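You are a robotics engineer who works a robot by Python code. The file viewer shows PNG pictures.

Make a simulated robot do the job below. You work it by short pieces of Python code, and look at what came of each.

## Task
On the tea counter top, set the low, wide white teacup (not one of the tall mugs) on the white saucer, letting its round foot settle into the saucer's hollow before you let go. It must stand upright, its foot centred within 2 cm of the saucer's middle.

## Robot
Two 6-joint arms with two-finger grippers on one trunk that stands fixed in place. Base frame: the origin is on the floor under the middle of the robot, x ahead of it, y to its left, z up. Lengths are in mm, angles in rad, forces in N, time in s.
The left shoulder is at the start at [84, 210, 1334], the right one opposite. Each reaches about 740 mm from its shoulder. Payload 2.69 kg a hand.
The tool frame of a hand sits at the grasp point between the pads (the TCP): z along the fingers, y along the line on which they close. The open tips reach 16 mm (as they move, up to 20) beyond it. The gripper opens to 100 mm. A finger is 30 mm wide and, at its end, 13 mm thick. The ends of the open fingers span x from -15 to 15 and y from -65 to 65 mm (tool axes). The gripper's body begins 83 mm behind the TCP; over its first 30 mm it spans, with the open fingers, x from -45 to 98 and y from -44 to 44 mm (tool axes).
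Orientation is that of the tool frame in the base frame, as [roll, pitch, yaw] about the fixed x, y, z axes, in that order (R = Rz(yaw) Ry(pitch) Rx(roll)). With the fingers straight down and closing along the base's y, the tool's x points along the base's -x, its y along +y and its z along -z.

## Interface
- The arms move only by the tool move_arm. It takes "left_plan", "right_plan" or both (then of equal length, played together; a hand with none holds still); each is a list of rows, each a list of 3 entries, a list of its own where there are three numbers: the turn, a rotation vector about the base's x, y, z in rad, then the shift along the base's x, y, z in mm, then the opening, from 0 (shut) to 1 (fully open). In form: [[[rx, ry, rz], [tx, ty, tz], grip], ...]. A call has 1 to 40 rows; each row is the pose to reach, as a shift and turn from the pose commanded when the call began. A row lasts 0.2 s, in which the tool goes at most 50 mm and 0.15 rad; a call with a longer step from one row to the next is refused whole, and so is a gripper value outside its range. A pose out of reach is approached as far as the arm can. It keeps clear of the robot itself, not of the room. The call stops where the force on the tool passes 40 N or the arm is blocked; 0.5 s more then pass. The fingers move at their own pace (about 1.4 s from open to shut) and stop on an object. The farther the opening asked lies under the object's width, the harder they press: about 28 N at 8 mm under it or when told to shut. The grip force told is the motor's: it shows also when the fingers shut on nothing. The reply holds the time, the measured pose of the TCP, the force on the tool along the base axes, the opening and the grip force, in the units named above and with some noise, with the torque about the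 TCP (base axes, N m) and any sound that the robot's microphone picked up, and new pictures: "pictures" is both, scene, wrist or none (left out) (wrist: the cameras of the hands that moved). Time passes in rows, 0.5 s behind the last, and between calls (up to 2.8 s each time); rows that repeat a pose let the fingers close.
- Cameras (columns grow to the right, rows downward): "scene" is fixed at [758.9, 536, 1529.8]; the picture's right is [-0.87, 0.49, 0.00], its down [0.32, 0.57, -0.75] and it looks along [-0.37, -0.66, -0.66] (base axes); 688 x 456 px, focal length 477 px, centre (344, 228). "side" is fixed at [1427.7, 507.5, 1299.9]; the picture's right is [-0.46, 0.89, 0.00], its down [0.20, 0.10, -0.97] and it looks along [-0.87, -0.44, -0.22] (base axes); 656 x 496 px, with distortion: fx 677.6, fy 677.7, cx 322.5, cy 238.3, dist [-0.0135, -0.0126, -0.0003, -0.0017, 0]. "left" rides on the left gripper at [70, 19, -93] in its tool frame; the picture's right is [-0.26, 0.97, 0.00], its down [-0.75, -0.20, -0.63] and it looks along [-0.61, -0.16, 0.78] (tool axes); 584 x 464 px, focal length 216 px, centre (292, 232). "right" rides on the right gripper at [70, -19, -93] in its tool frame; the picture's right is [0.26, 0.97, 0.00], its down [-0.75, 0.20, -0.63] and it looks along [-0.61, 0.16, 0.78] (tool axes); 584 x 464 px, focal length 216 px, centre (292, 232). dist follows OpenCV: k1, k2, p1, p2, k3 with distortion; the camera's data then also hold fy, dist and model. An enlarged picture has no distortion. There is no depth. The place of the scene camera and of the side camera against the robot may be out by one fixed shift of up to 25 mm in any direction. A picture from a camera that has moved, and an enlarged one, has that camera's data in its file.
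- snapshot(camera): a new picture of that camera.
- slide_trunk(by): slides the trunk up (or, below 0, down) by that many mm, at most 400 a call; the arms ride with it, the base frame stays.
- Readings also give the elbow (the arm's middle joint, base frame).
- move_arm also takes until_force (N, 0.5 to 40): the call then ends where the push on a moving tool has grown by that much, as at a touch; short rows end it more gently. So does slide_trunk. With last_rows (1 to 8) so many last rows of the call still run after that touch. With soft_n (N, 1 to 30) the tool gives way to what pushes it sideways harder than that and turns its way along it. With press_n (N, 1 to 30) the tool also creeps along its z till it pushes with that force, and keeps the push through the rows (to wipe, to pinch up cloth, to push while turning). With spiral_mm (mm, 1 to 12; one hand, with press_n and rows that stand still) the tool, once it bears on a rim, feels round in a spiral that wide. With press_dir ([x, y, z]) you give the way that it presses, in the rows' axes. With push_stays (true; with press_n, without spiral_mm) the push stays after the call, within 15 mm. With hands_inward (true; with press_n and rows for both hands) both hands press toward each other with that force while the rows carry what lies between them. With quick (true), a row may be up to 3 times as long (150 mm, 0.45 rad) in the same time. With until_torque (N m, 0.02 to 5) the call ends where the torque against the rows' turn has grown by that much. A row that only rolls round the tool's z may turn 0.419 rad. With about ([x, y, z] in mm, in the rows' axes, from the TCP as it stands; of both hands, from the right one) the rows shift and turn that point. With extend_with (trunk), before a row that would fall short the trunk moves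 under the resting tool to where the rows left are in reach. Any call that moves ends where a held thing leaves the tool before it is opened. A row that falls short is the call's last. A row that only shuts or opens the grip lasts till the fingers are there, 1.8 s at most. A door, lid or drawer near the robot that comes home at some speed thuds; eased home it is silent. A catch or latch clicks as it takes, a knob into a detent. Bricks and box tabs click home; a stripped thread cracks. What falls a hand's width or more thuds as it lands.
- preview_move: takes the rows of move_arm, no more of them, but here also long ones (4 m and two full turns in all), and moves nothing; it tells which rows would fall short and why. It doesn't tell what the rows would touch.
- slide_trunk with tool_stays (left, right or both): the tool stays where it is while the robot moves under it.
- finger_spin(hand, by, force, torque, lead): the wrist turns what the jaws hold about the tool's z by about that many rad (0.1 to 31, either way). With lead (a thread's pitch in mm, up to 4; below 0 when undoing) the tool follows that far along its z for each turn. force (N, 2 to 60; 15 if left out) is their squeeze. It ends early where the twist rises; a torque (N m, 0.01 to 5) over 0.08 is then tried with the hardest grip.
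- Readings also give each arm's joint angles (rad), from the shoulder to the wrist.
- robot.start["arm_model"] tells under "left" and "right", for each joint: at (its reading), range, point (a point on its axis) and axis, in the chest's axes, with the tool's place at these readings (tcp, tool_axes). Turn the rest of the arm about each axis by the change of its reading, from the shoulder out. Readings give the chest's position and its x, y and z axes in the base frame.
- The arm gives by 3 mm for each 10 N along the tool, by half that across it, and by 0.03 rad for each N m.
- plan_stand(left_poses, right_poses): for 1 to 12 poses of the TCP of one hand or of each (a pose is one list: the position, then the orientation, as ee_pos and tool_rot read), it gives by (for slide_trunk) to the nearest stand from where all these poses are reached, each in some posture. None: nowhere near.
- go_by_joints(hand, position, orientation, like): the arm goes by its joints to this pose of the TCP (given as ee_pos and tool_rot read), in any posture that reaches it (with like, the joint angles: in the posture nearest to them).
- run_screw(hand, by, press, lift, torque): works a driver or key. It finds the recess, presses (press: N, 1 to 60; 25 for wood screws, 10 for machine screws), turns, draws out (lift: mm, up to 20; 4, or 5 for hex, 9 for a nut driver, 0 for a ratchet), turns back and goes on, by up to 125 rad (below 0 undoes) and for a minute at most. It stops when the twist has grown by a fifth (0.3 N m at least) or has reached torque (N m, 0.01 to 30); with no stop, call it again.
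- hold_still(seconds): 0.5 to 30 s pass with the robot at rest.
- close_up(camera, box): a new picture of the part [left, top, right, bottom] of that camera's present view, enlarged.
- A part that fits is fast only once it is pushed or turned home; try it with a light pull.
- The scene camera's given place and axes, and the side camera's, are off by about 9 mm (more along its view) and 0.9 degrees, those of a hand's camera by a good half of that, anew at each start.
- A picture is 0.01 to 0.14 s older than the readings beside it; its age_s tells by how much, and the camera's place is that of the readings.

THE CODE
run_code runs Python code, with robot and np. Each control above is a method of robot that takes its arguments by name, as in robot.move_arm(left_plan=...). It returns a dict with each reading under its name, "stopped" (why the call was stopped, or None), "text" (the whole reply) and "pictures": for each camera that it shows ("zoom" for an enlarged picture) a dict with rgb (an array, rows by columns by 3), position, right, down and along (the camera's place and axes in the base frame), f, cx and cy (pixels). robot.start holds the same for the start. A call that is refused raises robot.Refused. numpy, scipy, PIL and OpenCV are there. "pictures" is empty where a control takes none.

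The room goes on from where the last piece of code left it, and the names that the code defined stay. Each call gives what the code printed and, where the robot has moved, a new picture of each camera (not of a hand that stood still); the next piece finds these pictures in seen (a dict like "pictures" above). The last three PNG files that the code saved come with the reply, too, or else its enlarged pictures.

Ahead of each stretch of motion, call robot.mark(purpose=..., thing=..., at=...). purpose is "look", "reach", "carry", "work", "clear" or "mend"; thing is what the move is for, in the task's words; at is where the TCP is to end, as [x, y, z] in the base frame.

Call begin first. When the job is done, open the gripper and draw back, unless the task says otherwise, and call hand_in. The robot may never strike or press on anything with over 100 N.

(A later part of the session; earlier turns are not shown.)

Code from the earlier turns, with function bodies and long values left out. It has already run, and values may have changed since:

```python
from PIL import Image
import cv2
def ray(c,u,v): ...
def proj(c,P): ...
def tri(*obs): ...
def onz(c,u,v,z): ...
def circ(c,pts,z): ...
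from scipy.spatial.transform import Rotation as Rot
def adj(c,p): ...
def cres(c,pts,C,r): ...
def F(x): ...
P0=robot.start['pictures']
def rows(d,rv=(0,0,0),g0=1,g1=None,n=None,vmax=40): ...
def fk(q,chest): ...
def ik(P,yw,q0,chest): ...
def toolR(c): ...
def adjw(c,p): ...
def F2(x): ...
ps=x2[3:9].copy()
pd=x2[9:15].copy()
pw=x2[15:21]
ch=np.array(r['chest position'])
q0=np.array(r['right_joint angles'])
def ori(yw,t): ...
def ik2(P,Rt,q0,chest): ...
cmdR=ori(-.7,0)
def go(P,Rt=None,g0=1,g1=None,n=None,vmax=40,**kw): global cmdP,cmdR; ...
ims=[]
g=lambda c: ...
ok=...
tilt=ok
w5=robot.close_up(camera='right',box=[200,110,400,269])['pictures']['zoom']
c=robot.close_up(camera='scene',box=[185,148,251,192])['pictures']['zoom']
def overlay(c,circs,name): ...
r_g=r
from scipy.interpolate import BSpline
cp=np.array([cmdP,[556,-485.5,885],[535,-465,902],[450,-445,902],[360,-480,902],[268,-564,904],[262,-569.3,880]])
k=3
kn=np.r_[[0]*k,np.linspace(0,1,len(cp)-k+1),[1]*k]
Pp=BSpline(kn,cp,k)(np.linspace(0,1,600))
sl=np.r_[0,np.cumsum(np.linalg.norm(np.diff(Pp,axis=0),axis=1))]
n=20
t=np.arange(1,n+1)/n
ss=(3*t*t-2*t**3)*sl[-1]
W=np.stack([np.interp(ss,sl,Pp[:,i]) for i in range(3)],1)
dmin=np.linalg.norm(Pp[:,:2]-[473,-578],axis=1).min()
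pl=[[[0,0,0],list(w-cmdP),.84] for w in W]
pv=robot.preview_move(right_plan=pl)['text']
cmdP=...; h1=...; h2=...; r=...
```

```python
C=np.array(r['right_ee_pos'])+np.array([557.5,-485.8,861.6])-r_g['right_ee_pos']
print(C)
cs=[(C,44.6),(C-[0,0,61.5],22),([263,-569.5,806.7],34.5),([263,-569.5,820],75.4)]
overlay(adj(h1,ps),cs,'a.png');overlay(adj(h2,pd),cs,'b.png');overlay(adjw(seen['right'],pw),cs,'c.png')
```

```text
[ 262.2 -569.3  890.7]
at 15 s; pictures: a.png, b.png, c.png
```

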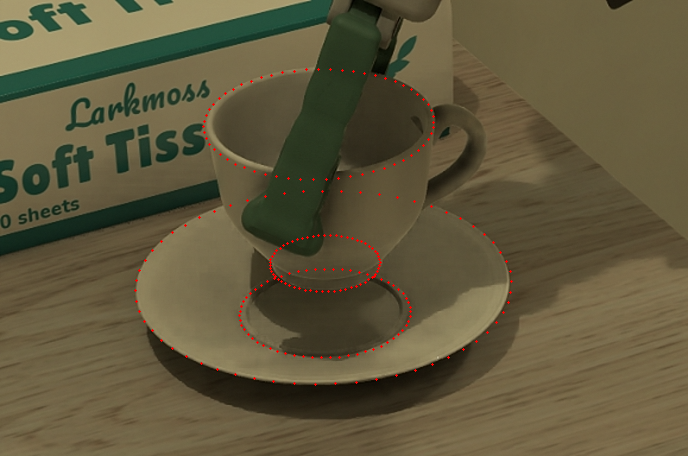

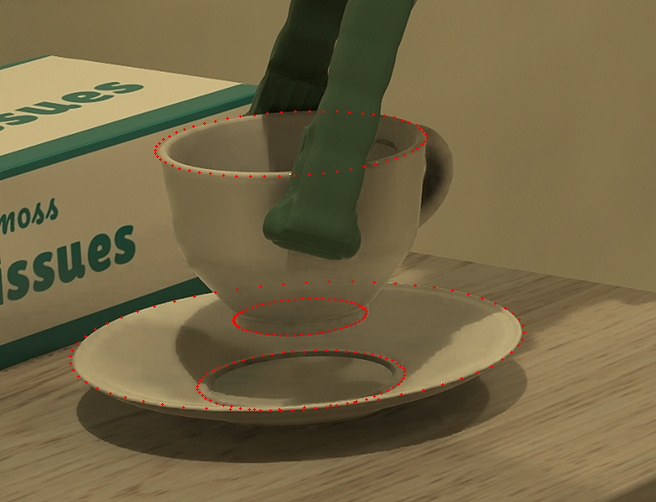

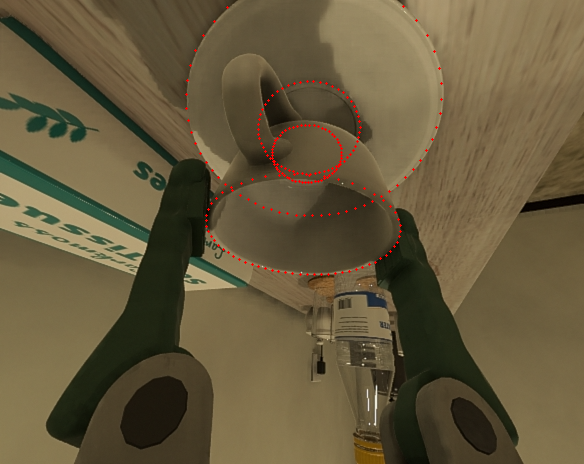

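```python
dz=[4,9,14,17,19,20.5,21.5,22.5,23.5,24.5,25.5,26.5,27.5,28.5]
pl=[[[0,0,0],[min(1,d/17)*1.2,-min(1,d/17)*.4,-d],.84] for d in dz]
robot.mark(purpose='carry',thing='white teacup',at=[263,-570,857])
r=robot.move_arm(right_plan=pl,until_force=2.5)
print('\n'.join(l for l in r['text'].split('\n') if not l.startswith('left')),r['stopped'])
h1=robot.close_up(camera='scene',box=[265,92,361,156])['pictures']['zoom']
h2=robot.close_up(camera='side',box=[100,238,196,311])['pictures']['zoom']
```

```text
time: 17.1
right_ee_pos: [262.6, -569.2, 860.2]
right_tool_rot: [-3.137, 0.356, 2.442]
right_wrist_force: [0.3, -0.4, -1.4]
right_moment: [-0.01, -0.02, 0.0]
right_width: 93.2
right_finger_force: 24.4
right_joint angles: [-0.52, 1.326, 0.0, 1.447, -1.909, 0.735, -2.618]
right_elbow: [10.3, -490.3, 1181.2]
right joints allow a turn about the tool's z of: [5.585, -0.349]
trunk travel left (down, up): [-801.0, 139.0]
chest position: [0.2, -0.3, 1243.3]
chest axes: [[1.0, 0.0, -0.0002], [0.0, 1.0, 0.0004], [0.0002, -0.0004, 1.0]]
stopped in row 8 (right hand): the force on the tool changed by as much as was asked; the commanded pose now lies on the row's line, as far along as the tool got stopped in row 8 (right hand): the force on the tool changed by as much as was asked; the commanded pose now lies on the row's line, as far along as the tool got
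at 17 s; pictures: scene, right, side, 083_zoom.png, 084_zoom.png
```

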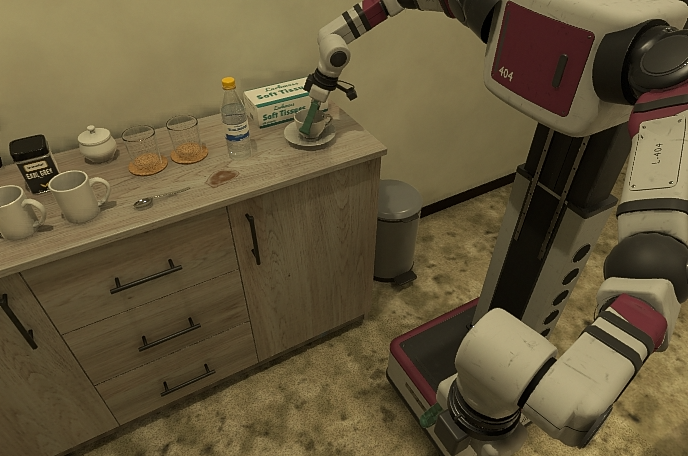

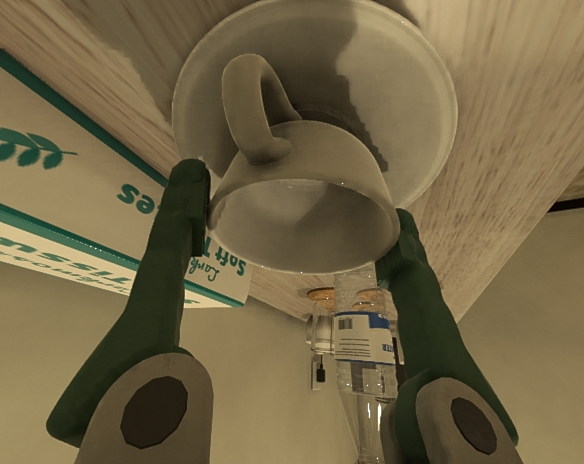

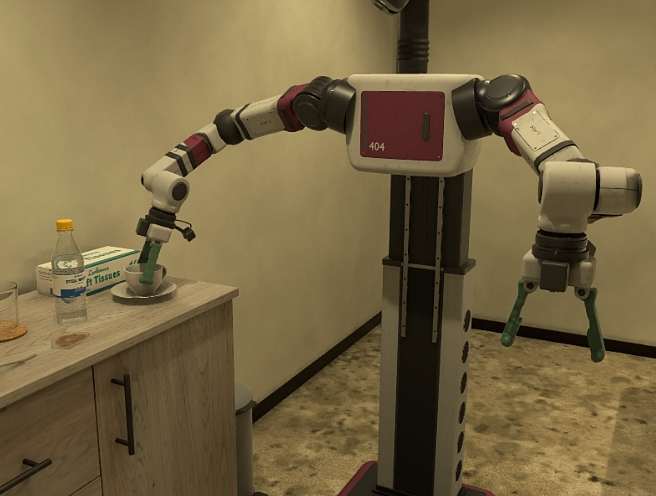

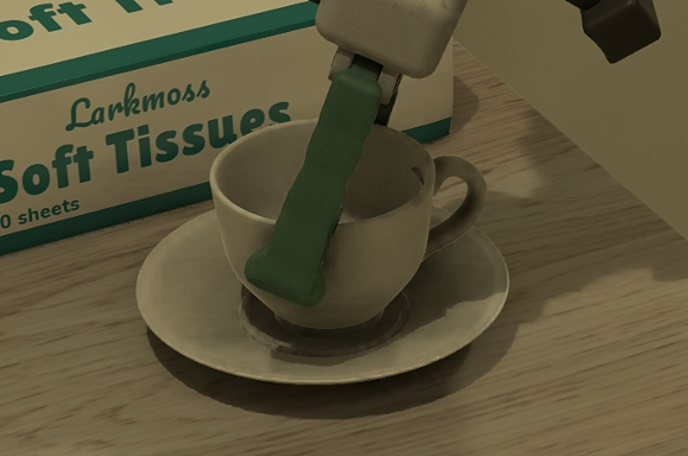

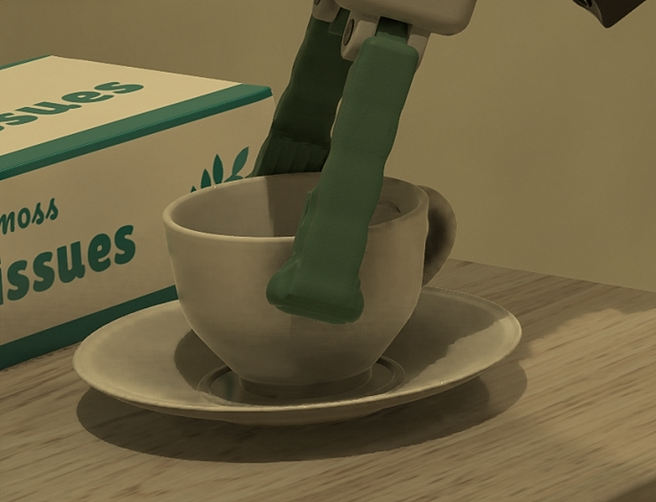

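```python
r=robot.move_arm(right_plan=[[[0,0,0],[0,0,-d],.84] for d in (.6,1.1,1.1,1.1)])
print('\n'.join(l for l in r['text'].split('\n') if not l.startswith('left')),r['stopped'])
h2=robot.close_up(camera='side',box=[100,238,196,311])['pictures']['zoom']
```

```text
time: 17.9
right_ee_pos: [262.7, -569.1, 860.3]
right_tool_rot: [-3.14, 0.358, 2.44]
right_wrist_force: [0.2, -0.3, -1.0]
right_mean force: [-0.21, 0.55, -1.2]
right_moment: [0.02, 0.02, 0.01]
right_width: 93.2
right_finger_force: 23.5
right_joint angles: [-0.52, 1.326, 0.0, 1.447, -1.911, 0.733, -2.618]
right_elbow: [10.3, -490.3, 1181.2]
right joints allow a turn about the tool's z of: [5.585, -0.349]
trunk travel left (down, up): [-801.0, 139.0]
chest position: [0.2, -0.3, 1243.3]
chest axes: [[1.0, 0.0, -0.0002], [0.0, 1.0, 0.0003], [0.0002, -0.0003, 1.0]] None
at 18 s; pictures: scene, side, 087_zoom.png
```

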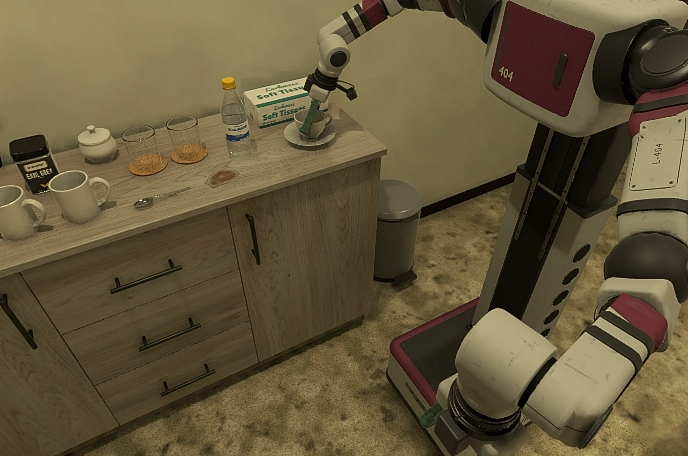

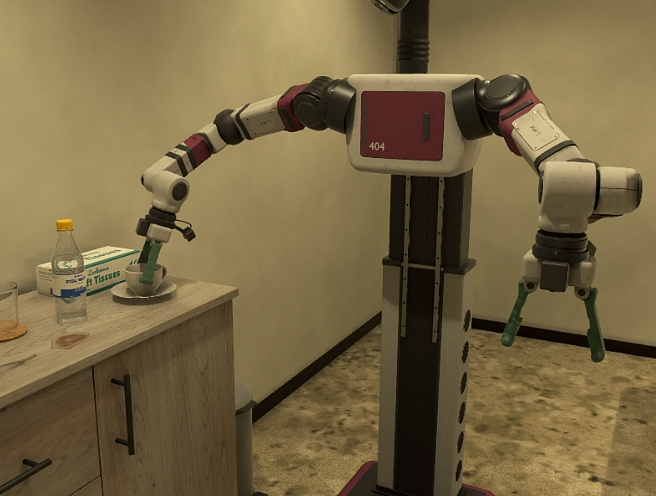

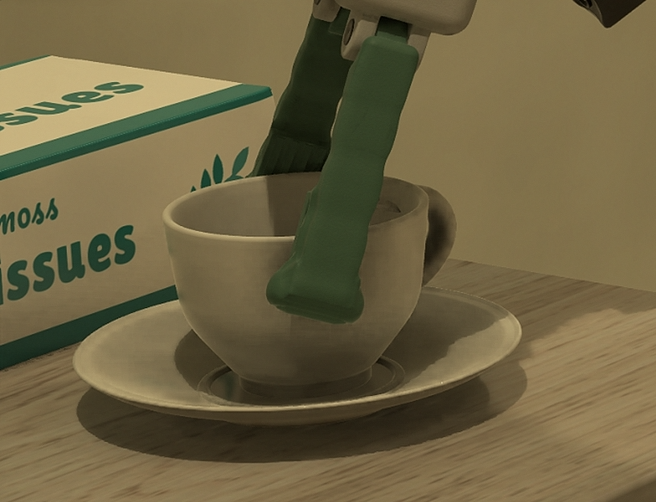

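```python
r=robot.move_arm(right_plan=[[[0,0,0],[0,0,-d],.84] for d in (.8,1.5,2.0,2.0,2.0)],until_force=7)
print('\n'.join(l for l in r['text'].split('\n') if not l.startswith('left')),r['stopped'])
h2=robot.close_up(camera='side',box=[100,238,196,311])['pictures']['zoom']
```

```text
time: 19.2
right_ee_pos: [262.3, -569.2, 860.1]
right_tool_rot: [-3.138, 0.357, 2.444]
right_wrist_force: [0.3, 0.4, 0.3]
right_moment: [0.01, 0.02, 0.01]
right_width: 93.2
right_finger_force: 23.3
right_joint angles: [-0.52, 1.325, 0.0, 1.445, -1.911, 0.733, -2.62]
right_elbow: [11.9, -490.2, 1179.4]
right joints allow a turn about the tool's z of: [5.585, -0.349]
trunk travel left (down, up): [-801.0, 139.0]
chest position: [-0.0, 0.2, 1243.3]
chest axes: [[1.0, 0.0, -0.0001], [0.0, 1.0, -0.0001], [0.0001, 0.0001, 1.0]]
stopped in row 4 (right hand): the force on the tool changed by as much as was asked; the commanded pose now lies on the row's line, as far along as the tool got stopped in row 4 (right hand): the force on the tool changed by as much as was asked; the commanded pose now lies on the row's line, as far along as the tool got
at 19 s; pictures: scene, side, 090_zoom.png
```

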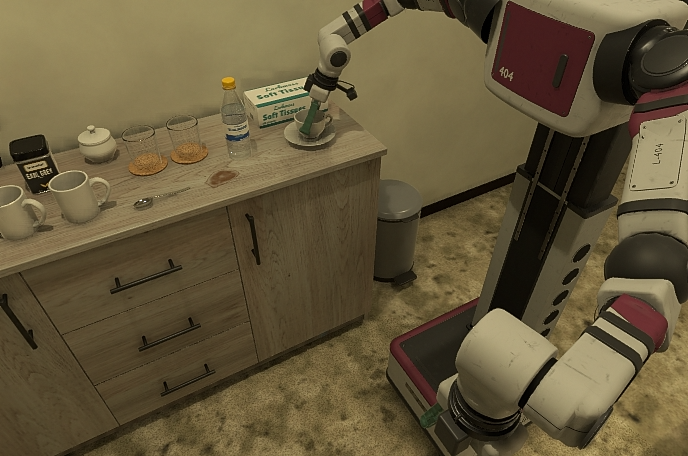

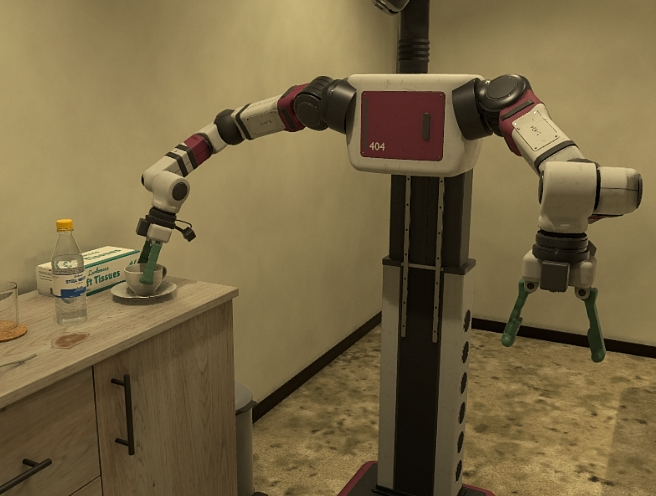

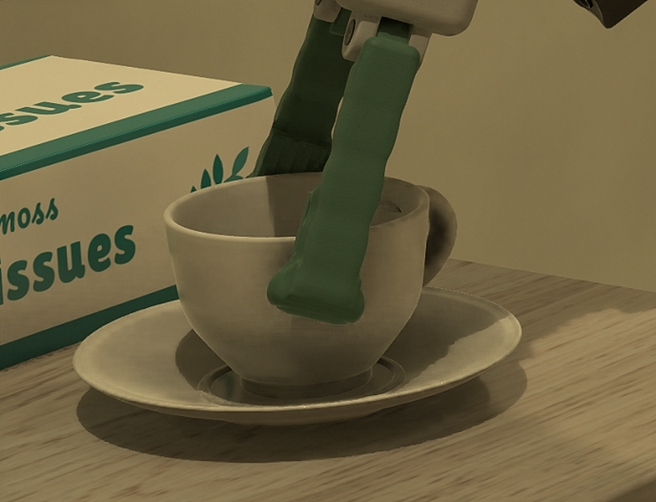

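```python
d=np.array([-23,19.4,115.])
pl=rows(d,n=7)
pv=robot.preview_move(right_plan=pl)['text'];print(pv)
if 'fall short' not in pv:
    robot.mark(purpose='clear',thing='white teacup',at=list(np.array(r['right_ee_pos'])+d))
    r=robot.move_arm(right_plan=[[[0,0,0],[0,0,0],1]]+pl)
    print('\n'.join(l for l in r['text'].split('\n') if not l.startswith('left')),r['stopped'])
    h1=robot.close_up(camera='scene',box=[265,92,361,156])['pictures']['zoom']
    h2=robot.close_up(camera='side',box=[100,238,196,311])['pictures']['zoom']
    C=np.array([263,-569.5,868.5])
    cs=[(C,44.6),(C-[0,0,61.5],22),([263,-569.5,820],75.4)]
    overlay(adj(h1,ps),cs,'a.png');overlay(adj(h2,pd),cs,'b.png')
    now=robot.snapshot(camera='scene')['pictures']['scene']['rgb']
    Image.fromarray(np.vstack([P0['scene']['rgb'][60:260,:400],now[60:260,:400]])).resize((800,800)).save('c.png')
```

```text
right hand would fall short: row 4, 5, 6, 7 (row 4: the arm can't take that pose from this posture; short by 7.0 mm and 0.0 rad; the last pose is in reach with the trunk moved by 100.0 mm; with extend_with the robot looks for a place from which the rows are in reach)
at 19 s; pictures: scene, side
```

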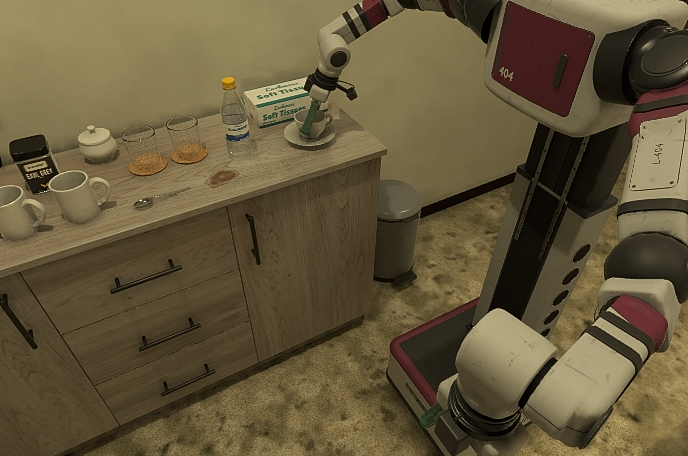

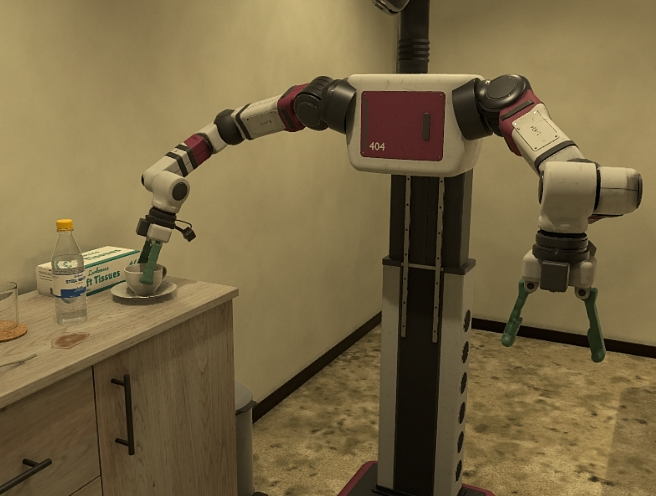

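```python
robot.mark(purpose='clear',thing='white teacup',at=[262,-569,980])
r=robot.move_arm(right_plan=[[[0,0,0],[0,0,0],1]])
print(r['right_width'],r['right_wrist_force'],r['right_ee_pos'])
if r['right_width']>99:
    r=robot.slide_trunk(by=120)
    print('\n'.join(l for l in r['text'].split('\n') if not l.startswith('left')),r['stopped'])
    h1=robot.close_up(camera='scene',box=[265,92,361,156])['pictures']['zoom']
    h2=robot.close_up(camera='side',box=[100,238,196,311])['pictures']['zoom']
    C=np.array([263,-569.5,868.5])
    cs=[(C,44.6),(C-[0,0,61.5],22),([263,-569.5,820],75.4)]
    overlay(adj(h1,ps),cs,'a.png');overlay(adj(h2,pd),cs,'b.png')
    now=robot.snapshot(camera='scene')['pictures']['scene']['rgb']
    Image.fromarray(np.vstack([P0['scene']['rgb'][60:260,:400],now[60:260,:400]])).resize((800,800)).save('c.png')
```

```text
99.9 [-0.2, 0.7, 0.7] [262.3, -569.4, 859.9]
time: 21.8
right_ee_pos: [260.8, -570.2, 979.6]
right_tool_rot: [-3.138, 0.357, 2.444]
right_wrist_force: [0.0, -0.2, 0.0]
right_moment: [-0.02, -0.01, 0.02]
right_width: 99.9
right_finger_force: 0.0
right_joint angles: [-0.513, 1.318, 0.0, 1.438, -1.915, 0.737, -2.627]
right_elbow: [10.2, -488.5, 1299.5]
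trunk travel left (down, up): [-921.0, 19.0]
chest position: [0.3, -1.2, 1365.1]
chest axes: [[1.0, 0.0, -0.0002], [0.0, 1.0, 0.0001], [0.0002, -0.0001, 1.0]] None
at 22 s; pictures: scene, right, left, side, a.png, b.png, c.png
```

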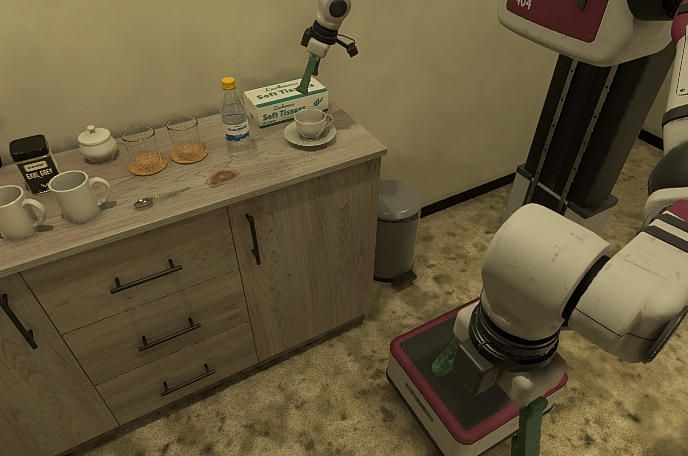

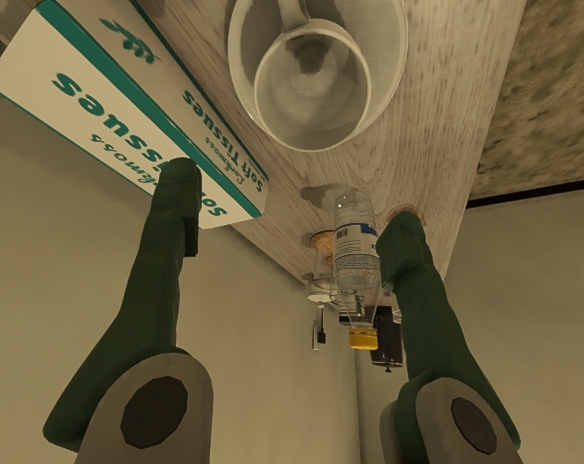

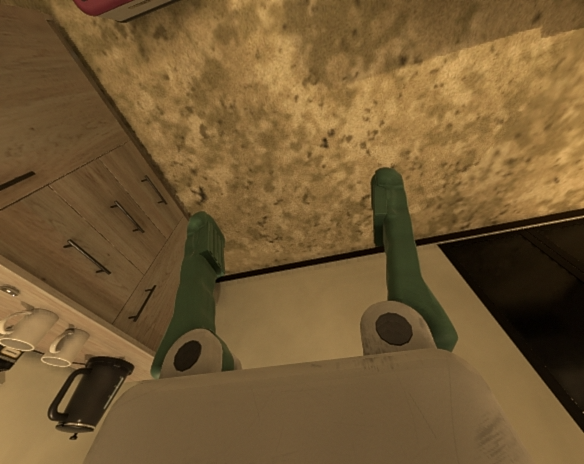

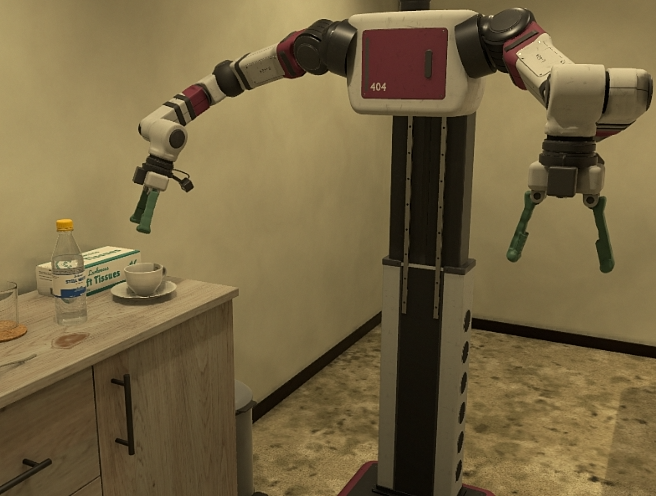

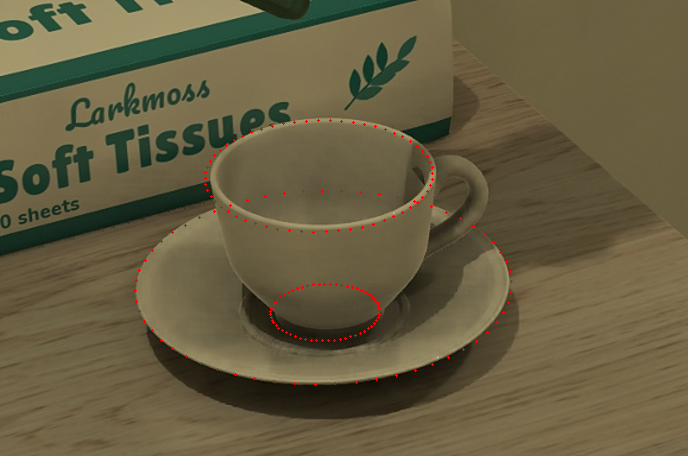

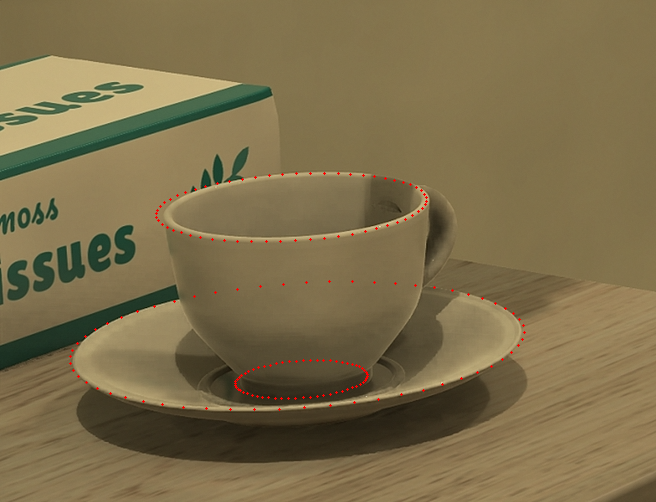

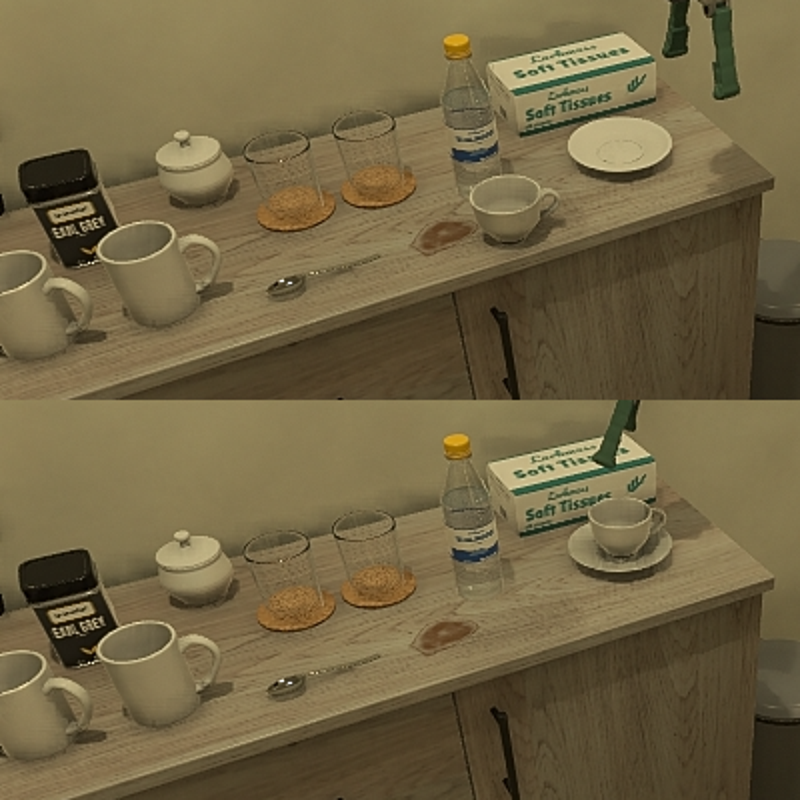

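Request:
hand_in()

```text
Handed in.
```

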